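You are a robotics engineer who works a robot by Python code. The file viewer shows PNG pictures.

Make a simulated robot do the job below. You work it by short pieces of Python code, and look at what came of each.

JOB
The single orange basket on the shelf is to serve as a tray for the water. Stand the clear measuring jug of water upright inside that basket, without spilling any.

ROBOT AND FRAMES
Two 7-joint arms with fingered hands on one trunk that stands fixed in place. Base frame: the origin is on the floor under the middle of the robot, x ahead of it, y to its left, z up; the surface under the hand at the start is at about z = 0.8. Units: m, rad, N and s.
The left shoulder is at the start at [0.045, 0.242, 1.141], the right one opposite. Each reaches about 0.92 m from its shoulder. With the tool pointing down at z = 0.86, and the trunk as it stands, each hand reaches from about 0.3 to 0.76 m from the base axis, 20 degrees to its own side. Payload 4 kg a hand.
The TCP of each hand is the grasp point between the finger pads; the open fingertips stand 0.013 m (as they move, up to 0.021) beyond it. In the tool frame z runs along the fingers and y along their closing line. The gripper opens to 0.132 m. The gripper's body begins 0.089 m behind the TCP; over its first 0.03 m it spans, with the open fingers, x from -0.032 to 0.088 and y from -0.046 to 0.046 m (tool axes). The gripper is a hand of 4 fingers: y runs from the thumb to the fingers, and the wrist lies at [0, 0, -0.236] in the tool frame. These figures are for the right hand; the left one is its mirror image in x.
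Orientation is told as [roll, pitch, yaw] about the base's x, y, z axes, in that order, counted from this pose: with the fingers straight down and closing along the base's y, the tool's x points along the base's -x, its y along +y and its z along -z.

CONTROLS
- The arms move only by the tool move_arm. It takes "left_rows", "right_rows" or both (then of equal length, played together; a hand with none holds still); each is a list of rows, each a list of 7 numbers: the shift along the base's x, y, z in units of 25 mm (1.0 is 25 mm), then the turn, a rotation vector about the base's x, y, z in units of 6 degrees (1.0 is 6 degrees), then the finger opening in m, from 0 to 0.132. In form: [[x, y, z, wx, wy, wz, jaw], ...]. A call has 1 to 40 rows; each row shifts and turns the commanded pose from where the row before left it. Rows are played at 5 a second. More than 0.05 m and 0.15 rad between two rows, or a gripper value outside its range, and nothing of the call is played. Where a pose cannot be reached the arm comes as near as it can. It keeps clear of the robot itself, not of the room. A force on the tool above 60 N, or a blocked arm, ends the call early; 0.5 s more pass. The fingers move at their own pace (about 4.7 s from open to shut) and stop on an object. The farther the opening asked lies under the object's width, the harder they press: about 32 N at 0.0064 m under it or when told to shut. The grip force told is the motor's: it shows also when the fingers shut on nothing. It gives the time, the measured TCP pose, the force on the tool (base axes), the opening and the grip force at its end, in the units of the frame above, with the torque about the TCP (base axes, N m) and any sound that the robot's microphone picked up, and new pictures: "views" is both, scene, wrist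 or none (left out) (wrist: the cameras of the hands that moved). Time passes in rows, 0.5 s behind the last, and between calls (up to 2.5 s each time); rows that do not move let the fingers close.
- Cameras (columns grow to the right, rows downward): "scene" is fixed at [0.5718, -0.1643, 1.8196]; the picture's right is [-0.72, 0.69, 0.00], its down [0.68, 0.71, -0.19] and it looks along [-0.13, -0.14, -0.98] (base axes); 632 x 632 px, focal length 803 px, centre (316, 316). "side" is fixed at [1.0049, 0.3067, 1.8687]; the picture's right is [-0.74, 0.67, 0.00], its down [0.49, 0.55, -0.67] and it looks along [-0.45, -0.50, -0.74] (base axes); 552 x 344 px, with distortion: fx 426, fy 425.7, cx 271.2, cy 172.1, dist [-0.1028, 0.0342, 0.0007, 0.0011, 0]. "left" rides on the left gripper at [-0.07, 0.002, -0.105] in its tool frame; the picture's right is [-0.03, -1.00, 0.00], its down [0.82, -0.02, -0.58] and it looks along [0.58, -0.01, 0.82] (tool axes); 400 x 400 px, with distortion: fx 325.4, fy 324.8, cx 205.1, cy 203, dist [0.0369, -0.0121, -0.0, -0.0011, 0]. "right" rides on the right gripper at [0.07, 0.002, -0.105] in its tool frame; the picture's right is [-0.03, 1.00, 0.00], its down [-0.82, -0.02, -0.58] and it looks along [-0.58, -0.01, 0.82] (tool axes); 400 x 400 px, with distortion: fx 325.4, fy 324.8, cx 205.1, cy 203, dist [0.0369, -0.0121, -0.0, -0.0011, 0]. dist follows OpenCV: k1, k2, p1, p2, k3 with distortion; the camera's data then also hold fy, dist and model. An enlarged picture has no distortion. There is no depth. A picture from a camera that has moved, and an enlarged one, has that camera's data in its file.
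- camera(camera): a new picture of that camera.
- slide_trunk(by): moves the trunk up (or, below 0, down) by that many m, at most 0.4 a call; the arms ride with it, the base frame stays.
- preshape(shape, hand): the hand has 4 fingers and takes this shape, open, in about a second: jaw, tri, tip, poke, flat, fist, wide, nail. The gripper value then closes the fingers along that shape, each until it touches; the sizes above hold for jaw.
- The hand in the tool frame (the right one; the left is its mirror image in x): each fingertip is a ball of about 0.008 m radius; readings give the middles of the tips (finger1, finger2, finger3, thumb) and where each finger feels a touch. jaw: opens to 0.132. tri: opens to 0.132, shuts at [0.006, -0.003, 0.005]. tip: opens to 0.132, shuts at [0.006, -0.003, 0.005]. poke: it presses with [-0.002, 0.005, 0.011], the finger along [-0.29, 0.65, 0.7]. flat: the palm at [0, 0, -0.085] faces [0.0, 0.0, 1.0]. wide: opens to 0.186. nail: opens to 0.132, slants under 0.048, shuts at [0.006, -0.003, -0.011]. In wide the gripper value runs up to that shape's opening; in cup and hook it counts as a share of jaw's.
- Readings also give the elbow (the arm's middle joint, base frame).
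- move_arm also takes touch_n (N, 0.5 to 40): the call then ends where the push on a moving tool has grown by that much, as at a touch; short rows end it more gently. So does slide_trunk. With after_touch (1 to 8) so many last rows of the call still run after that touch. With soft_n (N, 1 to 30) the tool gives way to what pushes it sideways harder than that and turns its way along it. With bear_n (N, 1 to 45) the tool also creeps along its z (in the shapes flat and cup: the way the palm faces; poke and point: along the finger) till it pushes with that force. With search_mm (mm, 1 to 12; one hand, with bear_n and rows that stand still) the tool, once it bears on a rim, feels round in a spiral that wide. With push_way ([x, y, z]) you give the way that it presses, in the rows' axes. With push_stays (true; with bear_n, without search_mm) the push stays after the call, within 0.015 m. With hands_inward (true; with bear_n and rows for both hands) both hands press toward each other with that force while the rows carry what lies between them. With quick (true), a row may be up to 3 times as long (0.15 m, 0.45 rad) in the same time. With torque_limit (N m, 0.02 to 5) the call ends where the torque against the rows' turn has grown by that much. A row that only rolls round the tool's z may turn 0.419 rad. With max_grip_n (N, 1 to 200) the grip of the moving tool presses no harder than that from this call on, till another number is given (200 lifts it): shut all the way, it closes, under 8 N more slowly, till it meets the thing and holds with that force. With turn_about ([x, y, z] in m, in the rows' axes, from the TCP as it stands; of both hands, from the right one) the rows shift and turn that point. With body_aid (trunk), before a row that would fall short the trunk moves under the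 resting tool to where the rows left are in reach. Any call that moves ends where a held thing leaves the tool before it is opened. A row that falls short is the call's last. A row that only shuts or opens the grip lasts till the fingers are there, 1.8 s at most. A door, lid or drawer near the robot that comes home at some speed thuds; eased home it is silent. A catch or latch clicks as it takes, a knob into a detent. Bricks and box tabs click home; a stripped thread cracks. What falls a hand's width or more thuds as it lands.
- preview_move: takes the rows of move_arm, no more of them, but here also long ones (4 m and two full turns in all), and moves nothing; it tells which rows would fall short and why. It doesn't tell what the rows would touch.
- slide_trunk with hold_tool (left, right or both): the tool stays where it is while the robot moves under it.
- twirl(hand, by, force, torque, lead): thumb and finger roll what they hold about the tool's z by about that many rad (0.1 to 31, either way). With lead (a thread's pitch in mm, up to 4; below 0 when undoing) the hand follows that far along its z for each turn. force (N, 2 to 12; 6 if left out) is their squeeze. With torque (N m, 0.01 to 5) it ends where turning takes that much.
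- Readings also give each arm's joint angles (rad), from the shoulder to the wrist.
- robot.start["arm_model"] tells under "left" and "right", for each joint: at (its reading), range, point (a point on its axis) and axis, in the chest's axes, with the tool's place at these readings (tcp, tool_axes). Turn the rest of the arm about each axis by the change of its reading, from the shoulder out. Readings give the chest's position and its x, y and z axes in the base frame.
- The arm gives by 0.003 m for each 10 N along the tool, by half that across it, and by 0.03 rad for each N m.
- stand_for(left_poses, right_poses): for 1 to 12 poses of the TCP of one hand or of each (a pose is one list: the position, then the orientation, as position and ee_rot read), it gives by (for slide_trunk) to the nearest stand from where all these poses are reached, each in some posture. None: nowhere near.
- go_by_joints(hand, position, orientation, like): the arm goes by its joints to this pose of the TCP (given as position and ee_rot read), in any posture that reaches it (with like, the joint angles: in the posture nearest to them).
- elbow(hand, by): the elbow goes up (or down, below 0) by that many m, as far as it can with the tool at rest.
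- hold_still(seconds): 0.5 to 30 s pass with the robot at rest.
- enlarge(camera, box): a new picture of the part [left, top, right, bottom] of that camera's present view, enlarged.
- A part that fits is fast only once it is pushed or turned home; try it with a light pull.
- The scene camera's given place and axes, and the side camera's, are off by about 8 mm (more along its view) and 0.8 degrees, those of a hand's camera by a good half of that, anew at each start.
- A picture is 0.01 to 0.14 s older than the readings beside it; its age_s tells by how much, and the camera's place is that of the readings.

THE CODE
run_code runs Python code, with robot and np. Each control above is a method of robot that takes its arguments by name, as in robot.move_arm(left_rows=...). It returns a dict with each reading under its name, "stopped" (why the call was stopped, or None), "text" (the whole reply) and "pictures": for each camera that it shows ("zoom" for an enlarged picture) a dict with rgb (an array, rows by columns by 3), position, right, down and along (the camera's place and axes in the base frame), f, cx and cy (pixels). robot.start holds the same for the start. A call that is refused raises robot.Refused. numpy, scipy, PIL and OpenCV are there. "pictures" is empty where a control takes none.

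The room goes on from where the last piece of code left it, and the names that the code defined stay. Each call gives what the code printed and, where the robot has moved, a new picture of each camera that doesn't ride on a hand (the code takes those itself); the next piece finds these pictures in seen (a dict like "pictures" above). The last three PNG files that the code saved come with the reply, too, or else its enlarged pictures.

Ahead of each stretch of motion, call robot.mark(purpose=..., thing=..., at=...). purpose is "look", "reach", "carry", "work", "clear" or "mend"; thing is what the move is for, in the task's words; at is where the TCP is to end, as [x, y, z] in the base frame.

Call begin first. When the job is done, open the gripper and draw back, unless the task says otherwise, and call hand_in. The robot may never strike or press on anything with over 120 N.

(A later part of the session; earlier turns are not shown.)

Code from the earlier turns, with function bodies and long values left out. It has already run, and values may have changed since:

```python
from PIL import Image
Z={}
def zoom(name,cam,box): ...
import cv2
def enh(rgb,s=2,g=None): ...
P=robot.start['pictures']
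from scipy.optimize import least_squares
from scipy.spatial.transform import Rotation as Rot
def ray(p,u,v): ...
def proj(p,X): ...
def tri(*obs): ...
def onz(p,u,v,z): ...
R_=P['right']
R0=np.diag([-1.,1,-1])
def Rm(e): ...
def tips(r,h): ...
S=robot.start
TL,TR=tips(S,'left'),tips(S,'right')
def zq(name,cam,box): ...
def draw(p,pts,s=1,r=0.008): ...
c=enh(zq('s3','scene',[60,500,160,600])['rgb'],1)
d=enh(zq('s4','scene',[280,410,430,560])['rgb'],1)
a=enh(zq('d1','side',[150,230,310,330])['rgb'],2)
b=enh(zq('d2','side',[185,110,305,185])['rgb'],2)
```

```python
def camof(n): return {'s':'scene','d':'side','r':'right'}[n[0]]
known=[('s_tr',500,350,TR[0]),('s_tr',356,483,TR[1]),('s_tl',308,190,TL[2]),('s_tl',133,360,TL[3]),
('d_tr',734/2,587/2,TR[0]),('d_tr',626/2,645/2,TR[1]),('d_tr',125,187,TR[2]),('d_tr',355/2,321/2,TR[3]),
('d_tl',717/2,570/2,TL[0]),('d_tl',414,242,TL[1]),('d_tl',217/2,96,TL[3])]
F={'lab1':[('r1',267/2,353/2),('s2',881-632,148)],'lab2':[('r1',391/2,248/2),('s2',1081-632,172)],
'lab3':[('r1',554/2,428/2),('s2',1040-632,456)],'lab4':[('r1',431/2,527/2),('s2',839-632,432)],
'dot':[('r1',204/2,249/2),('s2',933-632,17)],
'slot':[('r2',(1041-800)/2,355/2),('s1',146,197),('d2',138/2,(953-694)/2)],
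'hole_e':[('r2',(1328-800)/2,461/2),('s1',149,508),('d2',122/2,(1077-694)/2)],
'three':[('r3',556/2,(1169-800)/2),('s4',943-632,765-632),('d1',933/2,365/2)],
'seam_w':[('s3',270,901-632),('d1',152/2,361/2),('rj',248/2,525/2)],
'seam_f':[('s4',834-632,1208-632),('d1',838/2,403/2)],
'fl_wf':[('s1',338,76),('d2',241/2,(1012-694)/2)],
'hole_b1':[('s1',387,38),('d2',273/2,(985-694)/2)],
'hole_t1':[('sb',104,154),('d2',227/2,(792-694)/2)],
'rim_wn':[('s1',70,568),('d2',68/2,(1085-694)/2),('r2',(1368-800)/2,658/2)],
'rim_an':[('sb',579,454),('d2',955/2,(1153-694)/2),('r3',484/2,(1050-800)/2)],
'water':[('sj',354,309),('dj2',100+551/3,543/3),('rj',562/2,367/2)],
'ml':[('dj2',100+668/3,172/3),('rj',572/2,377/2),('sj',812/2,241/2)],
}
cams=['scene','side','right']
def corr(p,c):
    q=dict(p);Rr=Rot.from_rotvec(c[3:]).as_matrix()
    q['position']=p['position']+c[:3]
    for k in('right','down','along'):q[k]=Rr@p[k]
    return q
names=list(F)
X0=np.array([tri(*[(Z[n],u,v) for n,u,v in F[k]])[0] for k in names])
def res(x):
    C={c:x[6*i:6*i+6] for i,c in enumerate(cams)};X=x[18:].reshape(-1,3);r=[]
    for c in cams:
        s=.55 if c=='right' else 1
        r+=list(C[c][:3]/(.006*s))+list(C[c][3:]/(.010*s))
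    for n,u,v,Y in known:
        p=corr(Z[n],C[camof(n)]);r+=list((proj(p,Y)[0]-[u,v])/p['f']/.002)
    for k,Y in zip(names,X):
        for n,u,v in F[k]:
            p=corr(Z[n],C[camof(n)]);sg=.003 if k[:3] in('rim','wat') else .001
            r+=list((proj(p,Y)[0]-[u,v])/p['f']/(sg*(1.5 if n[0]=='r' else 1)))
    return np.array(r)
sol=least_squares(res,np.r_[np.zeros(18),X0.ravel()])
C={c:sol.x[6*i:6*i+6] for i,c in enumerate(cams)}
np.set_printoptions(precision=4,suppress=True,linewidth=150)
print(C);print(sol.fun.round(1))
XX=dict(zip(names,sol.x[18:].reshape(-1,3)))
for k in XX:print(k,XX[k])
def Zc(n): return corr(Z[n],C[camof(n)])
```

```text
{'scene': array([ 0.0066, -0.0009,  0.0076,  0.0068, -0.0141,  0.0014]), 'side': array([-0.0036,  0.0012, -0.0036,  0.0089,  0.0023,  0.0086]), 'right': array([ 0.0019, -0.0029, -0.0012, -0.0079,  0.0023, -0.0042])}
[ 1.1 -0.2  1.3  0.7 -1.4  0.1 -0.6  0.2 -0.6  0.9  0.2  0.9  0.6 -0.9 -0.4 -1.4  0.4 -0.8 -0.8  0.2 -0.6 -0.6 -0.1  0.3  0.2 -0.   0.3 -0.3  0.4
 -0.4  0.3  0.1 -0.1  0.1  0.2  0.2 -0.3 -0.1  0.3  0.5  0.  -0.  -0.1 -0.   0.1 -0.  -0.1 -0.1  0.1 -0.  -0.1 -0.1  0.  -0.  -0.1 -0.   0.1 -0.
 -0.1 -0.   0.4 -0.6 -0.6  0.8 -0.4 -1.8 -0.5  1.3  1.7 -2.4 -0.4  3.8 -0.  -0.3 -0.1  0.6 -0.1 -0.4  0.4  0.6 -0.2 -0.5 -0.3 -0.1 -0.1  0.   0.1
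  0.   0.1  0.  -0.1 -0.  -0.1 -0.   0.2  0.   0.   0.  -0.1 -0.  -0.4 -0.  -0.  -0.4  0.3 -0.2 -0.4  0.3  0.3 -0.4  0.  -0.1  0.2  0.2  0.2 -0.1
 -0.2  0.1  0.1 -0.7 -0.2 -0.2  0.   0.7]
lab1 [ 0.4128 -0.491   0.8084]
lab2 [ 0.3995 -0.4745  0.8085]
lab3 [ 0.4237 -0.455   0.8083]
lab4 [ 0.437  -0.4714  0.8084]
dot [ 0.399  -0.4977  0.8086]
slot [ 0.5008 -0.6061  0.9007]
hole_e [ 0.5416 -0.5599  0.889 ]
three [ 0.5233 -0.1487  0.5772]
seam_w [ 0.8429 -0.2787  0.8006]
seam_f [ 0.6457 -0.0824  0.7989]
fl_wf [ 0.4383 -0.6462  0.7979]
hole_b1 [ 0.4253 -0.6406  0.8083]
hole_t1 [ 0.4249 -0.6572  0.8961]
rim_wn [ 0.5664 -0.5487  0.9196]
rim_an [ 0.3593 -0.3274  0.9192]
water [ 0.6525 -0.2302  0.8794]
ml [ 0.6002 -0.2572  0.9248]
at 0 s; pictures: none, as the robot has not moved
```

```python
F['hole_e']=F['hole_e'][:2]
sol=least_squares(res,sol.x)
C={c:sol.x[6*i:6*i+6] for i,c in enumerate(cams)};print(C, abs(sol.fun).max())
XX=dict(zip(names,sol.x[18:].reshape(-1,3)))
for k in XX:print(k,XX[k])
def fitcirc(obs,x0):
    def r(x): return np.array([np.linalg.norm(onz(Zc(n),u,v,x[2])[:2]-x[:2])-x[3] for n,u,v in obs])
    s=least_squares(r,x0);return s.x,s.fun.round(4)
rim=[('sj',u/2,v/2) for u,v in[(249,620),(665,204),(1076,610),(660,1045),(290,450),(950,318),(352,900),(470,255)]]+\
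    [('dj2',100+u/3,v/3) for u,v in[(540,76),(207,370),(858,330),(520,620),(420,98),(780,175),(275,527)]]+\
    [('rj',u/2,v/2) for u,v in[(423,610),(480,683),(570,701),(680,696)]]
print('rim',fitcirc(rim,[.65,-.23,.95,.06]))
wat=[('sj',u/2,v/2) for u,v in[(368,620),(715,272),(1048,610),(705,965)]]+[('dj2',100+u/3,v/3) for u,v in[(560,308),(274,550),(550,779),(826,540)]]+[('rj',u/2,v/2) for u,v in[(378,395),(520,485),(630,251)]]
print('water',fitcirc(wat,[.65,-.23,.88,.06]))
bot=[('sj',u/2,v/2) for u,v in[(452,620),(745,319),(740,911)]]+[('dj2',100+u/3,v/3) for u,v in[(560,975),(400,915),(750,900)]]+[('rj',u/2,v/2) for u,v in[(500,72),(400,100),(335,160)]]
print('bot',fitcirc(bot,[.65,-.23,.8,.06]))
for z in(.945,.955):
  print('spout',onz(Zc('sj'),1030/2,960/2,z),'handle out',onz(Zc('sj'),180/2,178/2,z-.02),'h root',onz(Zc('sj'),415/2,308/2,z),onz(Zc('sj'),322/2,412/2,z))
print('handle tip',tri((Zc('sj'),330/2,255/2),(Zc('rj'),208/2,268/2),(Zc('dj2'),100+250/3,405/3)))
for u,v in[(80,140),(578,165),(572,448),(45,424),(330,147),(320,438)]: print('basket rim in',onz(Zc('sb'),u,v,.918))
for u,v in[(133,247),(553,265)]: print('basket floor',onz(Zc('sb'),u,v,.804))
Rc=corr(P['right'],C['right'])
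for u,v in[(128,293),(293,417),(582,152)]: print('basket floor r',onz(Rc,u/2,v/2,.804))
print(S['arm_model'])
```

```text
{'scene': array([ 0.0063, -0.0014,  0.0062,  0.0077, -0.0143,  0.0029]), 'side': array([-0.0022,  0.0024, -0.0049,  0.0071,  0.004 ,  0.008 ]), 'right': array([ 0.0013, -0.0038, -0.0027, -0.0048,  0.0005, -0.004 ])} 1.434449363833091
lab1 [ 0.4131 -0.4907  0.8065]
lab2 [ 0.3998 -0.4742  0.8067]
lab3 [ 0.424  -0.4546  0.8066]
lab4 [ 0.4374 -0.4711  0.8066]
dot [ 0.3994 -0.4974  0.8066]
slot [ 0.5005 -0.6058  0.8997]
hole_e [ 0.5449 -0.5608  0.8828]
three [ 0.523  -0.1485  0.5791]
seam_w [ 0.8424 -0.2782  0.8012]
seam_f [ 0.6454 -0.0822  0.8004]
fl_wf [ 0.4401 -0.6422  0.8043]
hole_b1 [ 0.4272 -0.6366  0.8146]
hole_t1 [ 0.4268 -0.653   0.902 ]
rim_wn [ 0.5662 -0.5485  0.9188]
rim_an [ 0.3591 -0.3276  0.9188]
water [ 0.6521 -0.23    0.8795]
ml [ 0.5999 -0.2572  0.9247]
rim (array([ 0.6524, -0.2303,  0.9483,  0.0596]), array([-0.0002,  0.0004,  0.0007,  0.0001, -0.0002,  0.0005, -0.0009,  0.0003,  0.    , -0.001 ,  0.    ,  0.0004, -0.0002, -0.0021, -0.0003,
        0.001 ,  0.0011, -0.0005,  0.0007]))
water (array([ 0.6522, -0.2306,  0.882 ,  0.0527]), array([-0.    ,  0.0003,  0.0004,  0.0003, -0.    , -0.0002,  0.0001, -0.0004,  0.0001, -0.0002, -0.0004]))
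bot (array([ 0.6522, -0.2309,  0.804 ,  0.0496]), array([ 0.0013, -0.0005, -0.0004,  0.0004, -0.0008,  0.    ,  0.0006,  0.0001, -0.0007]))
spout [ 0.6469 -0.1583  0.945 ] handle out [ 0.662 -0.33   0.925] h root [ 0.648  -0.2884  0.945 ] [ 0.6679 -0.2866  0.945 ]
spout [ 0.6461 -0.1584  0.955 ] handle out [ 0.6611 -0.3282  0.935 ] h root [ 0.6472 -0.287   0.955 ] [ 0.6669 -0.2853  0.955 ]
handle tip (array([ 0.661 , -0.3221,  0.8309]), [0.0016, 0.0007, 0.0014])
basket rim in [ 0.4338 -0.6607  0.918 ]
basket rim in [ 0.2382 -0.4504  0.918 ]
basket rim in [ 0.3584 -0.3324  0.918 ]
basket rim in [ 0.5606 -0.5466  0.918 ]
basket rim in [ 0.3331 -0.5574  0.918 ]
basket rim in [ 0.4555 -0.4339  0.918 ]
basket floor [ 0.4399 -0.644   0.804 ]
basket floor [ 0.2548 -0.4484  0.804 ]
basket floor r [ 0.44   -0.6414  0.804 ]
basket floor r [ 0.5438 -0.5465  0.804 ]
basket floor r [ 0.3579 -0.3536  0.804 ]
{'left': {'at': [2.07397, 0.01588, -1.24075, 1.20166, -1.2802, 2.01062, -0.25063], 'range': [[-1.15192, 2.96706], [-0.40143, 2.56563], [-2.56563, 2.56563], [0.03491, 2.51327], [-2.86234, 2.86234], [-2.00713, 2.00713], [-3.00197, 3.00197]], 'point': [[0.019, 0.1705, 0.0014], [0.019, 0.2425, 0.0014], [0.1119, 0.2441, 0.0526], [0.3242, 0.2189, 0.1811], [0.3701, 0.1383, 0.2383], [0.4105, -0.0562, 0.3372], [0.4159, -0.0562, 0.2825]], 'axis': [[0.0, -1.0, 0.0001], [-0.4828, 0.0001, 0.8757], [-0.8756, -0.0159, -0.4827], [0.4612, -0.3241, -0.826], [-0.1823, 0.8764, -0.4456], [0.9641, 0.2484, 0.094], [-0.0971, 0.0001, 0.9953]], 'slides': [False, False, False, False, False, False, False], 'tcp': [0.4335, -0.0562, 0.102], 'tool_axes': [[-0.9953, -0.0003, -0.0971], [-0.0003, 1.0, -0.0001], [0.0971, -0.0001, -0.9953]]}, 'right': {'at': [0.43022, 2.1759, -0.12043, 2.08602, -0.94824, 1.50779, 1.9237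], 'range': [[-1.15192, 2.96706], [-0.40143, 2.56563], [-2.56563, 2.56563], [0.03491, 2.51327], [-2.86234, 2.86234], [-2.00713, 2.00713], [-3.00197, 3.00197]], 'point': [[0.019, -0.1704, 0.0015], [0.019, -0.2423, 0.0015], [-0.0062, -0.3296, 0.0563], [-0.0359, -0.5352, 0.1943], [0.07, -0.5222, 0.216], [0.2782, -0.4455, 0.2222], [0.2835, -0.4455, 0.1675]], 'axis': [[0.0, -1.0, 0.0001], [-0.9086, 0.0, -0.4177], [-0.2376, -0.8224, 0.5169], [-0.2318, 0.5648, 0.792], [0.9379, 0.3457, 0.028], [-0.3448, 0.9381, -0.0336], [0.0969, 0.0, -0.9953]], 'slides': [False, False, False, False, False, False, False], 'tcp': [0.3011, -0.4455, -0.013], 'tool_axes': [[-0.9953, -0.0009, -0.0969], [-0.0009, 1.0, -0.0001], [0.0969, 0.0, -0.9953]]}}
at 0 s; pictures: none, as the robot has not moved
```

```python
Rt=Rm(S['right_ee_rot']);p0=np.array(S['right_position'])
for nm,a,b in[('pip1',(267,322),(563,455)),('dip1',(313,447),(595,581)),('pip0',(420,184),(674,396)),('dip0',(459,309),(703,521))]:
    X,e=tri((Zc('s_tr'),*a),(Zc('d_tr'),b[0]/2,b[1]/2));print(nm,Rt.T@(X-p0),e)
Sc=corr(P['scene'],C['scene']);Dc=corr(P['side'],C['side'])
print('red corner',tri((Sc,476,14),(Dc,330,92)))
def rows_from(poses,start,jaws):
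    rows=[];p,y=np.array(start[:3]),start[3]
    for q,j in zip(poses,jaws):
        rows.append([float(a) for a in list((np.array(q[:3])-p)/.025)+[0,0,(q[3]-y)/6,j]]);p,y=np.array(q[:3]),q[3]
    return rows
J=np.array([.6523,-.2304]);B=np.array([.399,-.497])
for yaw in(95,-85):
    ps=[[*J,1.02,yaw],[*J,.93,yaw],[*J,1.08,yaw],[*B,1.08,yaw+38],[*B,.935,yaw+38]]
    print(yaw,robot.preview_move(right_rows=rows_from(ps,[*p0,0],[.132]*5))['text'])
```

```text
pip1 [-0.027   0.0581 -0.0495] [0.0006, 0.0006]
dip1 [-0.0274  0.0709 -0.0189] [0.0004, 0.0004]
pip0 [ 0.0096  0.0582 -0.0494] [0.0005, 0.0005]
dip0 [ 0.0101  0.07   -0.0177] [0.0005, 0.0005]
red corner (array([ 0.1257, -0.3907,  1.0235]), [0.0005, 0.0005])
95 right hand would fall short: row 1, 2, 3 (row 1: joint 1, 2 at its end (1 is at the shoulder); short by 0.032 m and 0.122 rad; another posture of the arm reaches the last pose; with body_aid the robot looks for a place from which the rows are in reach)
right fingertips at the last pose, as now bent (base frame): [[0.357, -0.56, 0.931], [0.332, -0.534, 0.931], [0.441, -0.432, 0.931], [0.465, -0.459, 0.931]]
-85 right hand would fall short: row 1, 2, 3, 4 (row 1: joint 2, 7 at its end (1 is at the shoulder); short by 0.134 m and 0.506 rad; another posture of the arm reaches the last pose; with body_aid the robot looks for a place from which the rows are in reach)
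right fingertips at the last pose, as now bent (base frame): [[0.441, -0.432, 0.931], [0.465, -0.459, 0.931], [0.357, -0.56, 0.931], [0.332, -0.534, 0.931]]
at 0 s; pictures: scene, side
```

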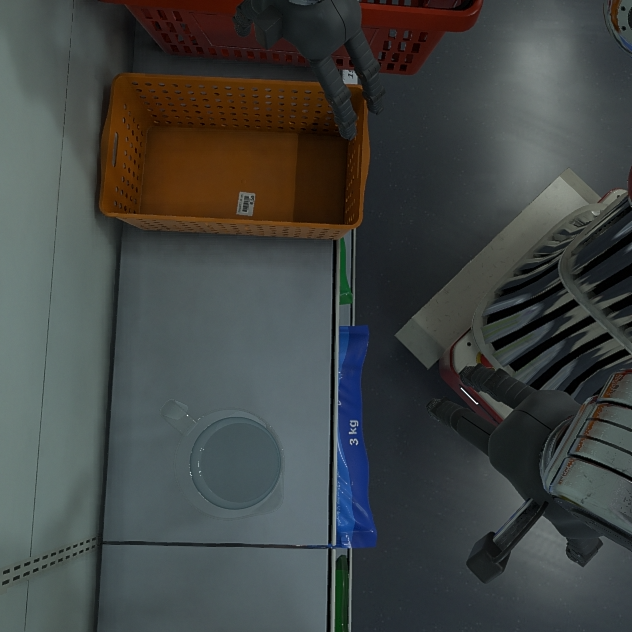

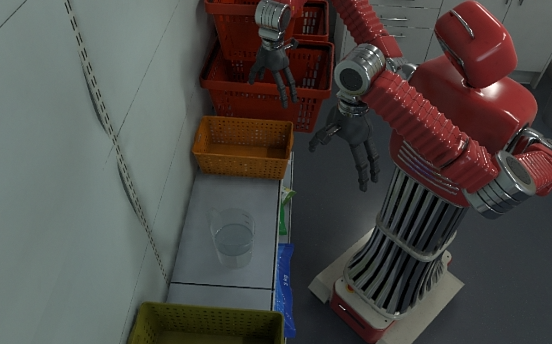

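```python
AM=S['arm_model']
def fk(h,q,chest=None):
    m=AM[h];cp,ca=chest if chest else (np.array(S['chest position']),np.array(S['chest axes']).T)
    R=np.eye(3);t=np.zeros(3);pts=[]
    for i in range(7):
        a=np.array(m['axis'][i]);a/=np.linalg.norm(a);p=np.array(m['point'][i])
        pts.append(R@p+t)
        Ri=Rot.from_rotvec(a*(q[i]-m['at'][i])).as_matrix()
        t=t+R@(p-Ri@p);R=R@Ri
    return cp+ca@(R@np.array(m['tcp'])+t),ca@R@np.array(m['tool_axes']).T,cp+np.array(pts)@ca.T
q0=np.array(S['right_joint angles']);print(fk('right',q0));print(fk('left',S['left_joint angles'])[2])
def ik(h,pos,Rg,qi,chest=None,w=0.0):
    rg=np.array(AM[h]['range'])
    def r(q):
        p,R,_=fk(h,q,chest);return np.r_[p-pos,.3*Rot.from_matrix(R@Rg.T).as_rotvec(),w*(q-qi)]
    s=least_squares(r,np.clip(qi,rg[:,0]+1e-3,rg[:,1]-1e-3),bounds=(rg[:,0],rg[:,1]),max_nfev=60)
    return s.x,np.linalg.norm(s.fun[:6])
rng=np.random.default_rng(0);rg=np.array(AM['right']['range'])
for nm,pos,yaw in[('grasp',[*J,.93],95),('lift',[*J,1.08],95),('place',[*B,.935],133)]:
    out=[]
    for i in range(25):
        q,e=ik('right',np.array(pos),Rm([0,0,np.radians(yaw)]),rng.uniform(rg[:,0],rg[:,1]))
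        if e<1e-3: out.append(np.r_[q,fk('right',q)[2][3]])
    out=np.array(out);print(nm);print(out[np.argsort(out[:,0])].round(2))
print(robot.stand_for(right_poses=[[*J,.93,0,0,1.658],[*J,1.08,0,0,1.658],[*B,1.08,0,0,2.32],[*B,.935,0,0,2.32]])['text'])
```

```text
(array([ 0.3241, -0.4455,  1.0978]), array([[-1.    , -0.002 , -0.0013],
       [-0.002 ,  1.    , -0.    ],
       [ 0.0013,  0.0001, -1.    ]]), array([[ 0.0447, -0.1705,  1.1398],
       [ 0.0447, -0.2424,  1.1398],
       [ 0.025 , -0.3297,  1.1968],
       [ 0.0091, -0.5353,  1.3371],
       [ 0.1166, -0.5222,  1.3483],
       [ 0.3244, -0.4455,  1.3341],
       [ 0.3243, -0.4455,  1.2791]]))
[[ 0.0446  0.1704  1.1398]
 [ 0.0446  0.2424  1.1398]
 [ 0.1421  0.244   1.1816]
 [ 0.366   0.2189  1.2887]
 [ 0.4173  0.1384  1.3411]
 [ 0.4675 -0.0561  1.4355]
 [ 0.4675 -0.0561  1.3806]]
grasp
[[ 1.31 -0.39  0.71  1.12  2.23  2.01 -0.52  0.37 -0.13  1.05]
 [ 1.32 -0.4   0.73  1.13 -0.93 -2.    2.62  0.37 -0.12  1.05]
 [ 1.38  0.41 -0.89  1.13  1.06 -1.93 -2.7   0.37 -0.36  1.06]
 [ 1.41  0.43 -0.96  1.13  1.12 -1.9  -2.69  0.37 -0.37  1.07]
 [ 1.51  0.48 -1.17  1.13 -1.84  1.8   0.5   0.37 -0.38  1.1 ]
 [ 2.03  0.42 -2.23  1.13 -1.04  1.3   0.43  0.36 -0.36  1.24]
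 [ 2.1  -0.4   2.41  1.12  0.89  1.22 -0.51  0.36 -0.12  1.26]
 [ 2.11 -0.4   2.42  1.13 -2.26 -1.22  2.63  0.36 -0.12  1.26]
 [ 2.11  0.35 -2.44  1.13 -0.84  1.2   0.36  0.36 -0.34  1.26]
 [ 2.12 -0.38  2.46  1.12  0.84  1.2  -0.49  0.36 -0.13  1.27]
 [ 2.15 -0.35  2.54  1.13 -2.39 -1.17  2.68  0.36 -0.14  1.27]
 [ 2.16  0.29 -2.57  1.13 -0.71  1.15  0.3   0.36 -0.33  1.28]]
lift
[[ 1.77  0.4  -1.15  0.95 -1.77  2.    0.44  0.38 -0.36  1.19]
 [ 1.99  0.44 -1.66  0.95 -1.36  1.78  0.44  0.36 -0.36  1.24]
 [ 2.03  0.43 -1.75  0.95 -1.29  1.74  0.43  0.36 -0.36  1.25]
 [ 2.07  0.42 -1.84  0.95  1.92 -1.7  -2.73  0.36 -0.36  1.26]
 [ 2.21 -0.4   2.19  0.95  0.96  1.58 -0.48  0.34 -0.13  1.3 ]
 [ 2.21 -0.4   2.19  0.95  0.95  1.57 -0.48  0.34 -0.13  1.3 ]
 [ 2.24  0.34 -2.29  0.95  2.29 -1.53 -2.83  0.34 -0.34  1.31]
 [ 2.33 -0.28  2.56  0.95  0.62  1.45 -0.36  0.33 -0.16  1.33]]
place
[[-1.13  1.61  1.31  1.93  1.61 -1.64  2.79  0.09 -0.59  1.15]
 [-0.43  1.63  0.58  1.93 -1.5   1.6  -0.35  0.09 -0.59  1.16]
 [-0.24  2.53 -0.37  1.93  2.53 -0.73  2.28  0.17 -0.45  1.4 ]
 [-0.2   2.45 -0.32  1.93 -0.76  0.79 -0.75  0.15 -0.48  1.38]
 [-0.2   1.67  0.31  1.93 -1.48  1.55 -0.36  0.09 -0.59  1.17]
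 [-0.07  2.07 -0.13  1.93  1.96 -1.13  2.68  0.1  -0.55  1.3 ]
 [-0.06  2.02 -0.1   1.93 -1.22  1.19 -0.44  0.1  -0.56  1.28]
 [ 0.41  1.28 -0.01  1.93  1.41 -1.95  2.77  0.1  -0.58  1.05]
 [ 0.41  1.23  0.03  1.93  1.38 -2.01  2.76  0.11 -0.58  1.04]
 [ 0.58  1.48 -0.33  1.93 -1.59  1.75 -0.35  0.09 -0.59  1.12]
 [ 0.76  1.51 -0.53  1.93 -1.57  1.71 -0.35  0.09 -0.59  1.13]
 [ 1.34 -0.21  1.15  1.93 -1.38 -2.    0.78  0.38 -0.2   1.04]
 [ 1.34 -0.21  1.15  1.93 -1.38 -2.    0.77  0.38 -0.2   1.04]
 [ 1.37 -0.22  1.18  1.93 -1.4  -1.97  0.77  0.38 -0.19  1.05]
 [ 1.37 -0.22  1.18  1.93 -1.4  -1.97  0.77  0.38 -0.19  1.05]
 [ 1.74 -0.29  1.55  1.93  1.49  1.58 -2.39  0.39 -0.17  1.17]
 [ 1.77 -0.29  1.58  1.93 -1.67 -1.55  0.75  0.39 -0.17  1.17]
 [ 1.9   1.54 -1.72  1.93  1.61 -1.65  2.79  0.09 -0.59  1.15]
 [ 2.1  -0.23  1.92  1.93 -1.9  -1.21  0.83  0.37 -0.19  1.28]
 [ 2.2  -0.19  2.02  1.93  1.16  1.11 -2.27  0.36 -0.2   1.31]
 [ 2.24 -0.17  2.07  1.93 -2.03 -1.06  0.9   0.35 -0.21  1.32]]
by: 0.0
at 0 s; pictures: scene, side
```

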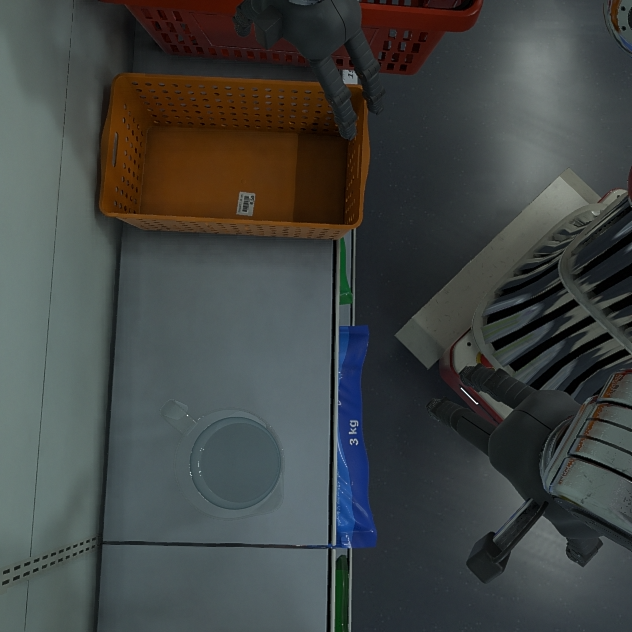

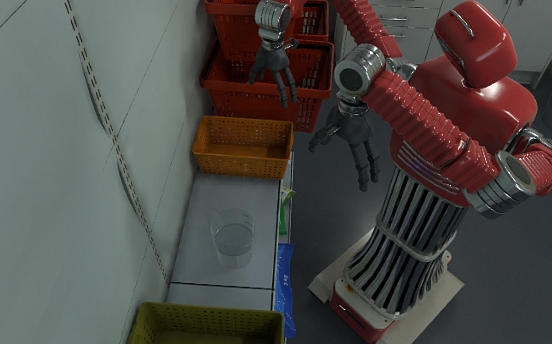

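```python
nW=np.array([.709,-.705]);F0=np.array([.6454,-.0822])
dep=lambda X:(np.array(X)[...,:2]-F0)@nW
hand=np.array([[x,y,z] for x in(-.035,.035) for y in(-.082,.082) for z in(.013,-.05)]+[[.095,0,-.105],[0,0,-.236]])
Lp=np.array([[.468,-.057,z] for z in np.arange(1.28,1.5,.02)]+list(TL)+[[.56,-.057,1.3]])
for like in([2.0,.44,-1.85,1.05,-1.25,1.6,.43],[1.75,.46,-1.4,1.05,-1.6,1.8,.45]):
    qg,e=ik('right',np.array([*J,1.03]),Rm([0,0,np.radians(95)]),np.array(like),w=.003);print(qg,e)
    for s in np.linspace(0,1,11):
        p,R,pts=fk('right',q0+s*(qg-q0));H=p+hand@R.T
        print(round(s,1),p.round(3),'tilt',round(np.degrees(np.arccos(-R[2,2]))),'wall',round(.285-dep(H).max(),3),'zmin',H[:,2].min().round(3),'elbow',pts[3].round(2),'left',np.linalg.norm(np.vstack([H,pts[3:]])[:,None]-Lp,axis=2).min().round(3))
for z1 in(1.03,1.0):
  ps=[[.45,-.42,z1,40],[*J,z1,95],[*J,.93,95],[*J,1.08,95],[*B,1.08,133],[*B,.935,133]]
  print(robot.preview_move(right_rows=rows_from(ps,[*p0,0],[.132]*6))['text'])
```

```text
[ 2.0077  0.4626 -1.8562  1.0414 -1.245   1.616   0.4555] 1.2192467719702746e-06
code10:10: RuntimeWarning: invalid value encountered in arccos
  print(round(s,1),p.round(3),'tilt',round(np.degrees(np.arccos(-R[2,2]))),'wall',round(.285-dep(H).max(),3),'zmin',H[:,2].min().round(3),'elbow',pts[3].round(2),'left',np.linalg.norm(np.vstack([H,pts[3:]])[:,None]-Lp,axis=2).min().round(3))
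Traceback (most recent call last):
  File "code10", line 10, in <module>
    print(round(s,1),p.round(3),'tilt',round(np.degrees(np.arccos(-R[2,2]))),'wall',round(.285-dep(H).max(),3),'zmin',H[:,2].min().round(3),'elbow',pts[3].round(2),'left',np.linalg.norm(np.vstack([H,pts[3:]])[:,None]-Lp,axis=2).min().round(3))
                                       ~~~~~^^^^^^^^^^^^^^^^^^^^^^^^^^^^^^^^
ValueError: cannot convert float NaN to integer
at 0 s; pictures: none, as the robot has not moved
```

```python
def showpath(qa,qg):
    for s in np.linspace(0,1,11):
        p,R,pts=fk('right',qa+s*(qg-qa));H=p+hand@R.T
        print(round(s,1),p.round(3),'tilt',round(np.degrees(np.arccos(min(1,-R[2,2])))),'wall',round(.285-dep(H).max(),3),'zmin',H[:,2].min().round(3),'elbow',pts[3].round(2),'left',np.linalg.norm(np.vstack([H,pts[3:]])[:,None]-Lp,axis=2).min().round(3))
for like in([2.0,.44,-1.85,1.05,-1.25,1.6,.43],[1.75,.46,-1.4,1.05,-1.6,1.8,.45]):
    qg,e=ik('right',np.array([*J,1.03]),Rm([0,0,np.radians(95)]),np.array(like),w=.003);print(qg,e);showpath(q0,qg)
for z1 in(1.03,1.0):
  ps=[[.45,-.42,z1,40],[*J,z1,95],[*J,.93,95],[*J,1.08,95],[*B,1.08,133],[*B,.935,133]]
  print(robot.preview_move(right_rows=rows_from(ps,[*p0,0],[.132]*6))['text'])
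```

```text
[ 2.0077  0.4626 -1.8562  1.0414 -1.245   1.616   0.4555] 1.2192467719702746e-06
0.0 [ 0.324 -0.445  1.098] tilt 0 wall 0.174 zmin 1.085 elbow [ 0.01 -0.54  1.34] left 0.254
0.1 [ 0.341 -0.472  1.076] tilt 11 wall 0.138 zmin 1.047 elbow [ 0.   -0.57  1.28] left 0.284
0.2 [ 0.366 -0.482  1.044] tilt 20 wall 0.108 zmin 1.001 elbow [ 0.02 -0.59  1.22] left 0.303
0.3 [ 0.399 -0.474  1.009] tilt 27 wall 0.086 zmin 0.957 elbow [ 0.05 -0.6   1.17] left 0.305
0.4 [ 0.439 -0.448  0.977] tilt 32 wall 0.073 zmin 0.92 elbow [ 0.1  -0.59  1.13] left 0.296
0.5 [ 0.48  -0.409  0.955] tilt 35 wall 0.071 zmin 0.895 elbow [ 0.15 -0.58  1.11] left 0.278
0.6 [ 0.52  -0.362  0.944] tilt 34 wall 0.075 zmin 0.886 elbow [ 0.21 -0.55  1.1 ] left 0.251
0.7 [ 0.557 -0.316  0.944] tilt 30 wall 0.082 zmin 0.893 elbow [ 0.27 -0.52  1.12] left 0.225
0.8 [ 0.591 -0.276  0.957] tilt 23 wall 0.086 zmin 0.916 elbow [ 0.31 -0.48  1.15] left 0.202
0.9 [ 0.622 -0.248  0.984] tilt 13 wall 0.091 zmin 0.956 elbow [ 0.34 -0.43  1.19] left 0.18
1.0 [ 0.652 -0.23   1.03 ] tilt 0 wall 0.096 zmin 1.017 elbow [ 0.36 -0.37  1.24] left 0.157
[ 1.7868  0.4731 -1.3909  1.0414 -1.5967  1.8266  0.4877] 1.850445668429473e-06
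0.0 [ 0.324 -0.445  1.098] tilt 0 wall 0.174 zmin 1.085 elbow [ 0.01 -0.54  1.34] left 0.254
0.1 [ 0.344 -0.477  1.082] tilt 8 wall 0.134 zmin 1.057 elbow [ 0.01 -0.57  1.28] left 0.285
0.2 [ 0.369 -0.495  1.057] tilt 15 wall 0.099 zmin 1.021 elbow [ 0.02 -0.59  1.22] left 0.307
0.3 [ 0.401 -0.498  1.026] tilt 21 wall 0.071 zmin 0.983 elbow [ 0.05 -0.6   1.17] left 0.317
0.4 [ 0.439 -0.484  0.996] tilt 24 wall 0.051 zmin 0.949 elbow [ 0.1  -0.59  1.13] left 0.314
0.5 [ 0.481 -0.454  0.972] tilt 26 wall 0.042 zmin 0.924 elbow [ 0.15 -0.58  1.1 ] left 0.301
0.6 [ 0.524 -0.413  0.959] tilt 26 wall 0.044 zmin 0.912 elbow [ 0.2  -0.56  1.09] left 0.278
0.7 [ 0.564 -0.366  0.958] tilt 23 wall 0.044 zmin 0.916 elbow [ 0.26 -0.52  1.09] left 0.249
0.8 [ 0.599 -0.317  0.969] tilt 18 wall 0.053 zmin 0.935 elbow [ 0.31 -0.48  1.11] left 0.219
0.9 [ 0.629 -0.271  0.993] tilt 10 wall 0.071 zmin 0.969 elbow [ 0.35 -0.43  1.14] left 0.188
1.0 [ 0.652 -0.23   1.03 ] tilt 0 wall 0.096 zmin 1.017 elbow [ 0.37 -0.38  1.18] left 0.157
right hand would fall short: row 2, 3, 4 (row 2: joint 1, 2 at its end (1 is at the shoulder); short by 0.032 m and 0.105 rad; another posture of the arm reaches the last pose; with body_aid the robot looks for a place from which the rows are in reach)
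right fingertips at the last pose, as now bent (base frame): [[0.357, -0.56, 0.931], [0.332, -0.534, 0.931], [0.441, -0.432, 0.931], [0.465, -0.459, 0.931]]
right hand would fall short: row 2, 3, 4 (row 2: joint 1, 2 at its end (1 is at the shoulder); short by 0.03 m and 0.105 rad; another posture of the arm reaches the last pose; with body_aid the robot looks for a place from which the rows are in reach)
right fingertips at the last pose, as now bent (base frame): [[0.357, -0.56, 0.931], [0.332, -0.534, 0.931], [0.441, -0.432, 0.931], [0.465, -0.459, 0.931]]
at 0 s; pictures: scene, side
```

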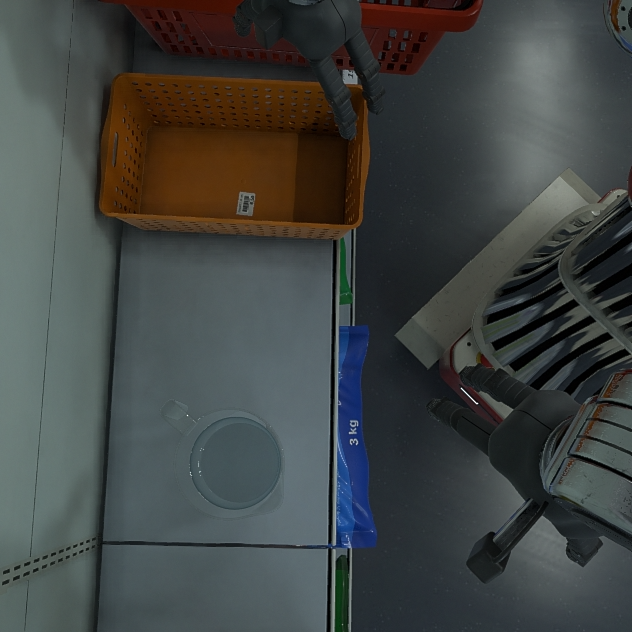

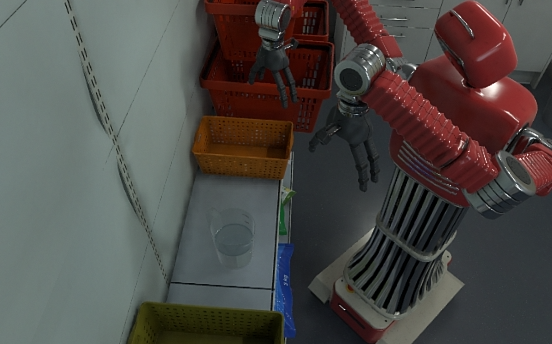

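```python
Image.fromarray(enh(zq('d_red','side',[170,0,390,138])['rgb'],2)).save('a.png')
for pos,like in(([*J,1.10],[2.1,.44,-1.85,.95,-1.25,1.7,.43]),([*J,1.10],[2.25,.34,-2.3,.95,-.85,1.5,.3]),([.62,-.25,1.10],[2.1,.44,-1.85,.95,-1.25,1.7,.43])):
    qg,e=ik('right',np.array(pos),Rm([0,0,np.radians(95)]),np.array(like),w=.003);print(qg,e);showpath(q0,qg)
```

```text
[ 2.0887  0.4023 -1.8316  0.9049 -1.2124  1.7408  0.3954] 9.050432154987005e-06
0.0 [ 0.324 -0.445  1.098] tilt 0 wall 0.174 zmin 1.085 elbow [ 0.01 -0.54  1.34] left 0.254
0.1 [ 0.342 -0.474  1.08 ] tilt 11 wall 0.136 zmin 1.05 elbow [ 0.   -0.57  1.28] left 0.286
0.2 [ 0.368 -0.486  1.05 ] tilt 21 wall 0.104 zmin 1.007 elbow [ 0.02 -0.59  1.22] left 0.303
0.3 [ 0.403 -0.48   1.018] tilt 28 wall 0.079 zmin 0.965 elbow [ 0.06 -0.6   1.16] left 0.304
0.4 [ 0.444 -0.454  0.991] tilt 34 wall 0.065 zmin 0.932 elbow [ 0.11 -0.59  1.13] left 0.293
0.5 [ 0.488 -0.415  0.974] tilt 36 wall 0.061 zmin 0.913 elbow [ 0.16 -0.57  1.11] left 0.274
0.6 [ 0.53  -0.368  0.969] tilt 35 wall 0.06 zmin 0.911 elbow [ 0.22 -0.55  1.11] left 0.243
0.7 [ 0.568 -0.321  0.978] tilt 31 wall 0.069 zmin 0.926 elbow [ 0.28 -0.51  1.13] left 0.208
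0.8 [ 0.601 -0.281  1.001] tilt 23 wall 0.076 zmin 0.96 elbow [ 0.32 -0.46  1.17] left 0.175
0.9 [ 0.629 -0.251  1.041] tilt 13 wall 0.084 zmin 1.012 elbow [ 0.35 -0.41  1.22] left 0.144
1.0 [ 0.652 -0.23   1.1  ] tilt 0 wall 0.096 zmin 1.087 elbow [ 0.36 -0.35  1.27] left 0.117
[ 2.2614  0.3156 -2.292   0.9048 -0.8287  1.5719  0.2915] 8.835199486282208e-06
0.0 [ 0.324 -0.445  1.098] tilt 0 wall 0.174 zmin 1.085 elbow [ 0.01 -0.54  1.34] left 0.254
0.1 [ 0.339 -0.467  1.07 ] tilt 14 wall 0.141 zmin 1.037 elbow [ 0.   -0.57  1.27] left 0.284
0.2 [ 0.365 -0.468  1.034] tilt 26 wall 0.116 zmin 0.983 elbow [ 0.02 -0.59  1.21] left 0.293
0.3 [ 0.401 -0.447  0.998] tilt 36 wall 0.101 zmin 0.935 elbow [ 0.06 -0.6   1.15] left 0.285
0.4 [ 0.442 -0.408  0.97 ] tilt 43 wall 0.085 zmin 0.9 elbow [ 0.12 -0.59  1.12] left 0.267
0.5 [ 0.483 -0.358  0.953] tilt 45 wall 0.072 zmin 0.881 elbow [ 0.18 -0.57  1.11] left 0.245
0.6 [ 0.52  -0.307  0.948] tilt 44 wall 0.074 zmin 0.879 elbow [ 0.24 -0.54  1.12] left 0.215
0.7 [ 0.554 -0.264  0.956] tilt 38 wall 0.087 zmin 0.895 elbow [ 0.3  -0.49  1.15] left 0.187
0.8 [ 0.587 -0.238  0.979] tilt 29 wall 0.108 zmin 0.93 elbow [ 0.33 -0.44  1.2 ] left 0.163
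0.9 [ 0.621 -0.228  1.024] tilt 16 wall 0.105 zmin 0.991 elbow [ 0.35 -0.39  1.26] left 0.139
1.0 [ 0.652 -0.23   1.1  ] tilt 0 wall 0.096 zmin 1.087 elbow [ 0.34 -0.33  1.32] left 0.117
[ 2.131   0.5372 -1.8349  1.1272 -1.2061  1.7251  0.4784] 1.740800380907951e-05
0.0 [ 0.324 -0.445  1.098] tilt 0 wall 0.174 zmin 1.085 elbow [ 0.01 -0.54  1.34] left 0.254
0.1 [ 0.337 -0.47   1.08 ] tilt 10 wall 0.142 zmin 1.052 elbow [ 0.   -0.57  1.28] left 0.283
0.2 [ 0.359 -0.48   1.054] tilt 19 wall 0.115 zmin 1.012 elbow [ 0.01 -0.59  1.22] left 0.299
0.3 [ 0.389 -0.472  1.026] tilt 26 wall 0.094 zmin 0.975 elbow [ 0.04 -0.6   1.17] left 0.296
0.4 [ 0.426 -0.448  1.003] tilt 31 wall 0.082 zmin 0.946 elbow [ 0.09 -0.59  1.14] left 0.283
0.5 [ 0.466 -0.412  0.989] tilt 34 wall 0.079 zmin 0.931 elbow [ 0.14 -0.58  1.12] left 0.263
0.6 [ 0.505 -0.37   0.986] tilt 33 wall 0.084 zmin 0.931 elbow [ 0.2  -0.56  1.12] left 0.234
0.7 [ 0.54  -0.328  0.995] tilt 29 wall 0.086 zmin 0.946 elbow [ 0.25 -0.53  1.14] left 0.2
0.8 [ 0.571 -0.292  1.016] tilt 22 wall 0.09 zmin 0.977 elbow [ 0.3  -0.49  1.17] left 0.167
0.9 [ 0.597 -0.265  1.05 ] tilt 12 wall 0.097 zmin 1.023 elbow [ 0.32 -0.45  1.22] left 0.138
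1.0 [ 0.62 -0.25  1.1 ] tilt 0 wall 0.105 zmin 1.087 elbow [ 0.33 -0.4   1.28] left 0.112
at 0 s; pictures: a.png
```

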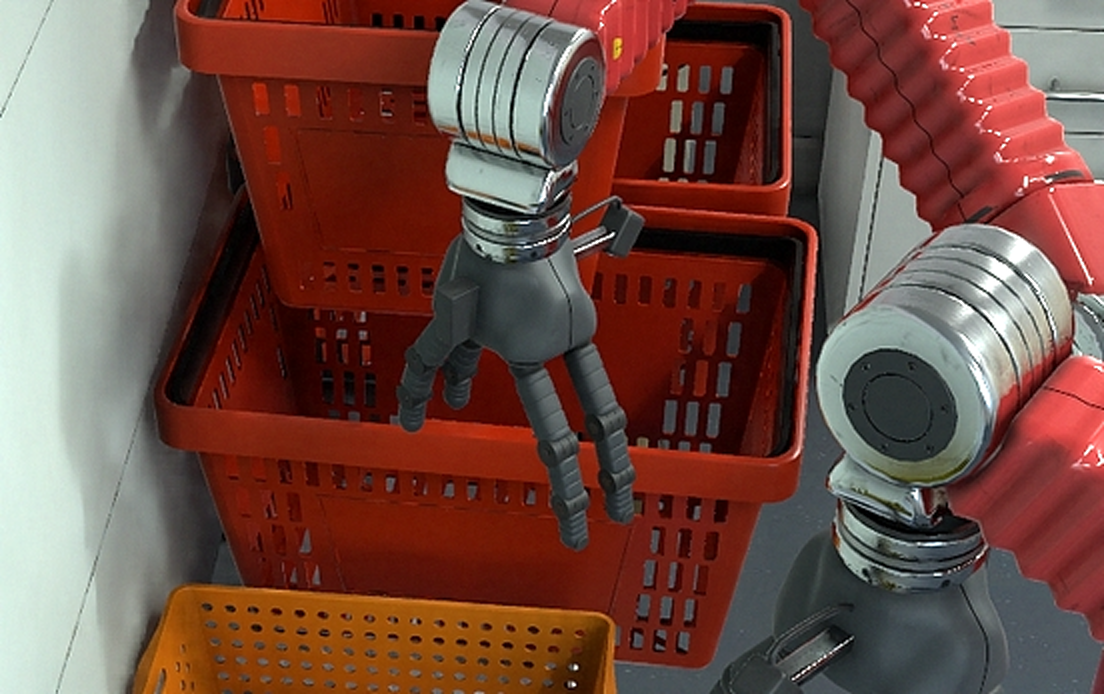

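```python
aW=np.array([-.705,-.709]);al=lambda X:(np.array(X)[...,:2]-F0)@aW
D=Zc('d_red')
def sh(nm,u,v,z):
    X=onz(D,u/2,v/2,z);print(nm,X,'along',al(X).round(3),'depth',dep(X).round(3))
for nm,u,v in[('low near aisle',800,462),('low near wall',160,405),('low far aisle',815,222),('2nd near',788,190),('2nd far',788,12),('top bottom wall',280,303),('top bottom',440,315)]: sh(nm,u,v,1.03)
for z in(1.22,1.24,1.26):
    sh('top rim wall',178,20,z);sh('top rim',430,33,z);sh('top rim aisle low',658,90,z-.035)
for e in([.10,-.59],[.009,-.535],[.16,-.57],[.22,-.55],B): print(e,al(e),dep(e))
```

```text
low near aisle [ 0.1265 -0.3867  1.03  ] along 0.582 depth -0.153
low near wall [ 0.407  -0.7112  1.03  ] along 0.614 depth 0.274
low far aisle [-0.0961 -0.5806  1.03  ] along 0.876 depth -0.174
2nd near [-0.1138 -0.6252  1.03  ] along 0.92 depth -0.155
2nd far [-0.3249 -0.8252  1.03  ] along 1.211 depth -0.164
top bottom wall [ 0.2724 -0.7557  1.03  ] along 0.741 depth 0.21
top bottom [ 0.1958 -0.67    1.03  ] along 0.734 depth 0.096
top rim wall [ 0.2904 -0.8189  1.22  ] along 0.773 depth 0.268
top rim [ 0.1764 -0.6981  1.22  ] along 0.767 depth 0.102
top rim aisle low [ 0.0676 -0.5944  1.185 ] along 0.77 depth -0.049
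top rim wall [ 0.3125 -0.7839  1.24  ] along 0.732 depth 0.259
top rim [ 0.2021 -0.6668  1.24  ] along 0.727 depth 0.098
top rim aisle low [ 0.0952 -0.5677  1.205 ] along 0.732 depth -0.048
top rim wall [ 0.3347 -0.7489  1.26  ] along 0.692 depth 0.25
top rim [ 0.2277 -0.6355  1.26  ] along 0.687 depth 0.094
top rim aisle low [ 0.1227 -0.5411  1.225 ] along 0.694 depth -0.047
[0.1, -0.59] 0.7445372 -0.028689599999999992
[0.009, -0.535] 0.7696972 -0.13198359999999992
[0.16, -0.57] 0.6880571999999999 -0.00024959999999996633
[0.22, -0.55] 0.6315772 0.02819040000000001
[ 0.399 -0.497] 0.4678051999999999 0.11773640000000003
at 0 s; pictures: none, as the robot has not moved
```

```python
for z in(.93,.8,.65):
    print(z,[(x,robot.stand_for(right_poses=[[x,-.24,z,0,0,1.658]]).get('by')) for x in(.66,.68,.70,.72,.74,.76,.78,.82,.86)])
def Rg(psi,t):
    # closing axis at angle psi, wrist leaning toward psi-90
    R=Rm([0,0,np.radians(psi+90)]);ax=np.array([np.cos(np.radians(psi)),np.sin(np.radians(psi)),0])
    return Rot.from_rotvec(ax*np.radians(t)).as_matrix()@R
def mkrows(poses,p,R,jaws):
    rows=[]
    for (q,Q),j in zip(poses,jaws):
        rows.append([float(a) for a in list((np.array(q)-p)/.025)+list(np.degrees(Rot.from_matrix(Q@R.T).as_rotvec())/6)+[j]]);p,R=np.array(q),Q
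    return rows
for psi in(5,-10,-20):
  for t in(10,14,18,22):
    R=Rg(psi,t);q,e=ik('right',np.array([*J,.935]),R,np.array([-1.1,2.5,1.1,1.2,-1.1,1.2,.3]))
    ps=[([*J,1.01],R),([*J,.935],R)]
    print(psi,t,(-.236*R[:,2]).round(3),q.round(2),round(e,4),robot.preview_move(right_rows=mkrows(ps,p0,Rt,[.132]*2))['text'].split('\n')[0][:150])
```

```text
0.93 [(0.66, -0.1), (0.68, -0.1), (0.7, -0.1), (0.72, None), (0.74, None), (0.76, None), (0.78, None), (0.82, None), (0.86, None)]
0.8 [(0.66, -0.3), (0.68, -0.3), (0.7, -0.3), (0.72, -0.3), (0.74, -0.3), (0.76, None), (0.78, None), (0.82, None), (0.86, None)]
0.65 [(0.66, -0.3), (0.68, -0.3), (0.7, -0.3), (0.72, -0.3), (0.74, -0.3), (0.76, -0.3), (0.78, -0.3), (0.82, None), (0.86, None)]
5 10 [ 0.004 -0.041  0.232] [-1.15  2.57  1.05  1.2  -1.03  1.27  0.39] 0.0147 right hand would fall short: row 1, 2 (row 1: joint 1, 2 at its end (1 is at the shoulder); short by 0.013 m and 0.052 rad; another posture of the arm
5 14 [ 0.005 -0.057  0.229] [-1.15  2.57  1.02  1.16 -0.94  1.25  0.32] 0.0112 right hand would fall short: row 1, 2 (row 1: joint 1, 2 at its end (1 is at the shoulder); short by 0.009 m and 0.035 rad; another posture of the arm
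5 18 [ 0.006 -0.073  0.224] [-1.15  2.57  0.99  1.13 -0.84  1.23  0.25] 0.0085 right hand would fall short: row 1, 2 (row 1: joint 1, 2 at its end (1 is at the shoulder); short by 0.004 m and 0.017 rad; another posture of the arm
5 22 [ 0.008 -0.088  0.219] [-1.15  2.57  0.95  1.1  -0.73  1.22  0.18] 0.0067 right hand would fall short: row 2 (row 2: joint 1, 2 at its end (1 is at the shoulder); short by 0.037 m and 0.0 rad; another posture of the arm reac
-10 10 [-0.007 -0.04   0.232] [-1.15  2.57  1.06  1.21 -1.06  1.24  0.67] 0.0073 right hand would fall short: row 1, 2 (row 1: joint 1, 2 at its end (1 is at the shoulder); short by 0.005 m and 0.017 rad; another posture of the arm
-10 14 [-0.01  -0.056  0.229] [-1.15  2.57  1.03  1.18 -0.97  1.21  0.6 ] 0.0006 every row is in reach
-10 18 [-0.013 -0.072  0.224] [-1.12  2.56  0.95  1.19 -0.85  1.14  0.53] 0.0 every row is in reach
-10 22 [-0.015 -0.087  0.219] [-1.11  2.53  0.92  1.19 -0.77  1.1   0.47] 0.0 every row is in reach
-20 10 [-0.014 -0.039  0.232] [-1.15  2.57  1.06  1.23 -1.08  1.22  0.86] 0.003 right hand would fall short: row 2 (row 2: joint 1, 2 at its end (1 is at the shoulder); short by 0.013 m and 0.0 rad; another posture of the arm reac
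-20 14 [-0.02  -0.054  0.229] [-1.11  2.56  0.98  1.24 -0.97  1.14  0.8 ] 0.0 every row is in reach
-20 18 [-0.025 -0.069  0.224] [-1.08  2.54  0.91  1.26 -0.88  1.06  0.74] 0.0 every row is in reach
-20 22 [-0.03  -0.083  0.219] [-1.09  2.5   0.91  1.28 -0.83  1.01  0.7 ] 0.0 every row is in reach
at 0 s; pictures: scene, side
```

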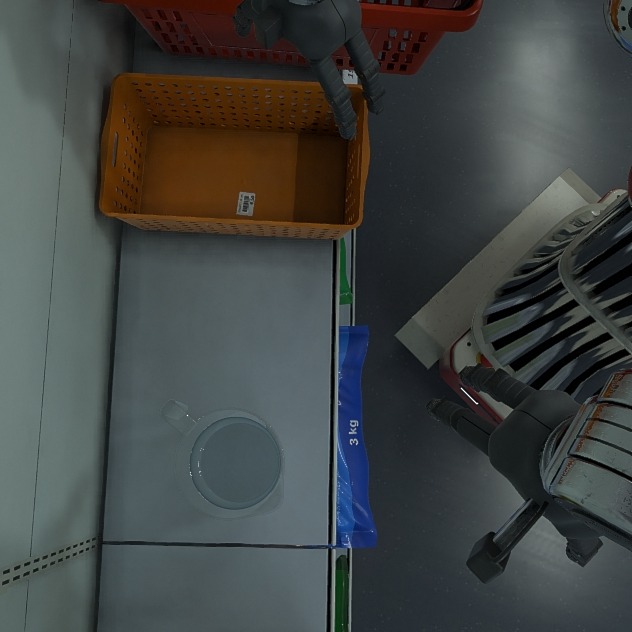

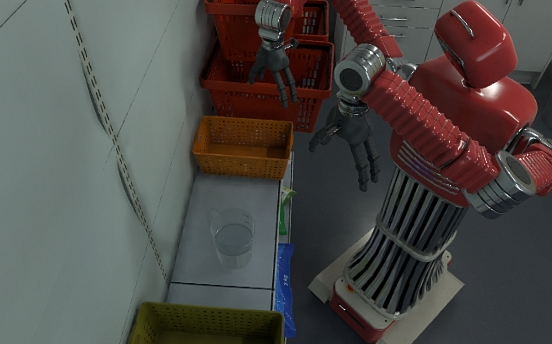

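```python
for u,v in[(103,540),(122,232),(136,30),(333,240),(328,540)]:
    X=onz(Sc,u,v,.8);print(al(X).round(3),dep(X).round(3))
def boxd(X,lo,hi):
    Y=np.stack([al(X),dep(X),X[...,2]],-1);return np.linalg.norm(np.maximum(0,np.maximum(np.array(lo)-Y,Y-np.array(hi))),axis=-1)
def redd(X): return np.minimum(boxd(X,[.69,-.055,1.03],[1.0,.28,1.265]),boxd(X,[.575,-.17,.8],[1.2,.28,1.035]))
def report(q,chest=None,tag=''):
    p,R,pts=fk('right',q,chest);H=p+hand@R.T
    arm=np.vstack([np.linspace(pts[i],pts[i+1],6) for i in range(1,6)])
    print(tag,p.round(3),q.round(2),'elb',pts[3].round(3),'red',redd(arm).min().round(3),'hand-red',redd(H).min().round(3),'wall hand',round(.28-dep(H).max(),3),'wrist',round(.28-dep(pts[5]),3))
def interp(a,b,n):
    rv=Rot.from_matrix(b[1]@a[1].T).as_rotvec()
    return [(np.array(a[0])+s*(np.array(b[0])-a[0]),Rot.from_rotvec(s*rv).as_matrix()@a[1]) for s in np.linspace(0,1,n+1)[1:]]
psi,t=-15,17
for turn in(38,25):
    way=[(p0,Rt),([*J,1.01],Rg(psi,t)),([*J,.935],Rg(psi,t)),([*J,1.085],Rg(psi,t)),([*B,1.085],Rg(psi+turn,t)),([*B,.94],Rg(psi+turn,t))]
    q=q0.copy();report(q)
    for a,b in zip(way,way[1:]):
        for i,(p,R) in enumerate(interp(a,b,12)):
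            q,e=ik('right',p,R,q,w=.003)
            if i%6==5: report(q,tag=str(round(e,4)))
```

```text
0.003 0.278
0.398 0.278
0.687 0.276
0.391 -0.001
0.008 -0.0
 [ 0.324 -0.445  1.098] [ 0.43  2.18 -0.12  2.09 -0.95  1.51  1.92] elb [ 0.009 -0.535  1.337] red 0.084 hand-red 0.05 wall hand 0.169 wrist 0.252
0.0 [ 0.488 -0.338  1.053] [-0.34  2.3   0.44  1.82 -0.88  1.19  1.39] elb [ 0.173 -0.498  1.349] red 0.095 hand-red 0.205 wall hand 0.123 wrist 0.204
0.0001 [ 0.652 -0.23   1.01 ] [-1.    2.57  0.97  1.18 -0.84  1.25  0.66] elb [ 0.329 -0.414  1.265] red 0.16 hand-red 0.372 wall hand 0.076 wrist 0.136
0.0 [ 0.652 -0.23   0.973] [-1.05  2.56  0.95  1.21 -0.86  1.18  0.65] elb [ 0.334 -0.417  1.25 ] red 0.157 hand-red 0.37 wall hand 0.076 wrist 0.136
0.0 [ 0.652 -0.23   0.935] [-1.1   2.55  0.94  1.22 -0.88  1.11  0.65] elb [ 0.338 -0.418  1.234] red 0.153 hand-red 0.369 wall hand 0.076 wrist 0.136
0.0 [ 0.652 -0.23   1.01 ] [-1.    2.57  0.97  1.18 -0.84  1.25  0.66] elb [ 0.329 -0.414  1.265] red 0.16 hand-red 0.372 wall hand 0.076 wrist 0.136
0.0 [ 0.652 -0.23   1.085] [-1.02  2.57  1.21  1.07 -0.97  1.48  0.71] elb [ 0.33  -0.411  1.268] red 0.159 hand-red 0.389 wall hand 0.076 wrist 0.136
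0.0 [ 0.526 -0.364  1.085] [-0.9   2.11  1.21  1.46 -1.02  1.65  0.37] elb [ 0.225 -0.53   1.245] red 0.076 hand-red 0.212 wall hand 0.075 wrist 0.114
0.0 [ 0.399 -0.497  1.085] [-0.77  1.75  1.24  1.57 -1.13  1.98 -0.1 ] elb [ 0.122 -0.585  1.192] red 0.0 hand-red 0.034 wall hand 0.05 wrist 0.098
0.0 [ 0.399 -0.497  1.013] [-0.86  1.68  1.17  1.65 -1.19  1.83 -0.14] elb [ 0.107 -0.591  1.169] red 0.0 hand-red 0.02 wall hand 0.05 wrist 0.098
0.0 [ 0.399 -0.497  0.94 ] [-0.96  1.65  1.09  1.69 -1.24  1.66 -0.19] elb [ 0.1   -0.593  1.155] red 0.0 hand-red 0.013 wall hand 0.05 wrist 0.098
 [ 0.324 -0.445  1.098] [ 0.43  2.18 -0.12  2.09 -0.95  1.51  1.92] elb [ 0.009 -0.535  1.337] red 0.084 hand-red 0.05 wall hand 0.169 wrist 0.252
0.0 [ 0.488 -0.338  1.053] [-0.34  2.3   0.44  1.82 -0.88  1.19  1.39] elb [ 0.173 -0.498  1.349] red 0.095 hand-red 0.205 wall hand 0.123 wrist 0.204
0.0001 [ 0.652 -0.23   1.01 ] [-1.    2.57  0.97  1.18 -0.84  1.25  0.66] elb [ 0.329 -0.414  1.265] red 0.16 hand-red 0.372 wall hand 0.076 wrist 0.136
0.0 [ 0.652 -0.23   0.973] [-1.05  2.56  0.95  1.21 -0.86  1.18  0.65] elb [ 0.334 -0.417  1.25 ] red 0.157 hand-red 0.37 wall hand 0.076 wrist 0.136
0.0 [ 0.652 -0.23   0.935] [-1.1   2.55  0.94  1.22 -0.88  1.11  0.65] elb [ 0.338 -0.418  1.234] red 0.153 hand-red 0.369 wall hand 0.076 wrist 0.136
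0.0 [ 0.652 -0.23   1.01 ] [-1.    2.57  0.97  1.18 -0.84  1.25  0.66] elb [ 0.329 -0.414  1.265] red 0.16 hand-red 0.372 wall hand 0.076 wrist 0.136
0.0 [ 0.652 -0.23   1.085] [-1.02  2.57  1.21  1.07 -0.97  1.48  0.71] elb [ 0.33  -0.411  1.268] red 0.159 hand-red 0.389 wall hand 0.076 wrist 0.136
0.0 [ 0.526 -0.364  1.085] [-0.88  2.1   1.2   1.49 -1.03  1.61  0.49] elb [ 0.218 -0.534  1.245] red 0.068 hand-red 0.216 wall hand 0.073 wrist 0.12
0.0 [ 0.399 -0.497  1.085] [-0.74  1.71  1.23  1.6  -1.14  1.94  0.12] elb [ 0.109 -0.588  1.185] red 0.0 hand-red 0.036 wall hand 0.063 wrist 0.106
0.0 [ 0.399 -0.497  1.013] [-0.82  1.64  1.16  1.69 -1.2   1.79  0.08] elb [ 0.094 -0.593  1.162] red 0.0 hand-red 0.02 wall hand 0.063 wrist 0.106
0.0 [ 0.399 -0.497  0.94 ] [-0.92  1.6   1.07  1.73 -1.25  1.62  0.03] elb [ 0.085 -0.595  1.148] red 0.0 hand-red 0.012 wall hand 0.063 wrist 0.106
at 0 s; pictures: none, as the robot has not moved
```

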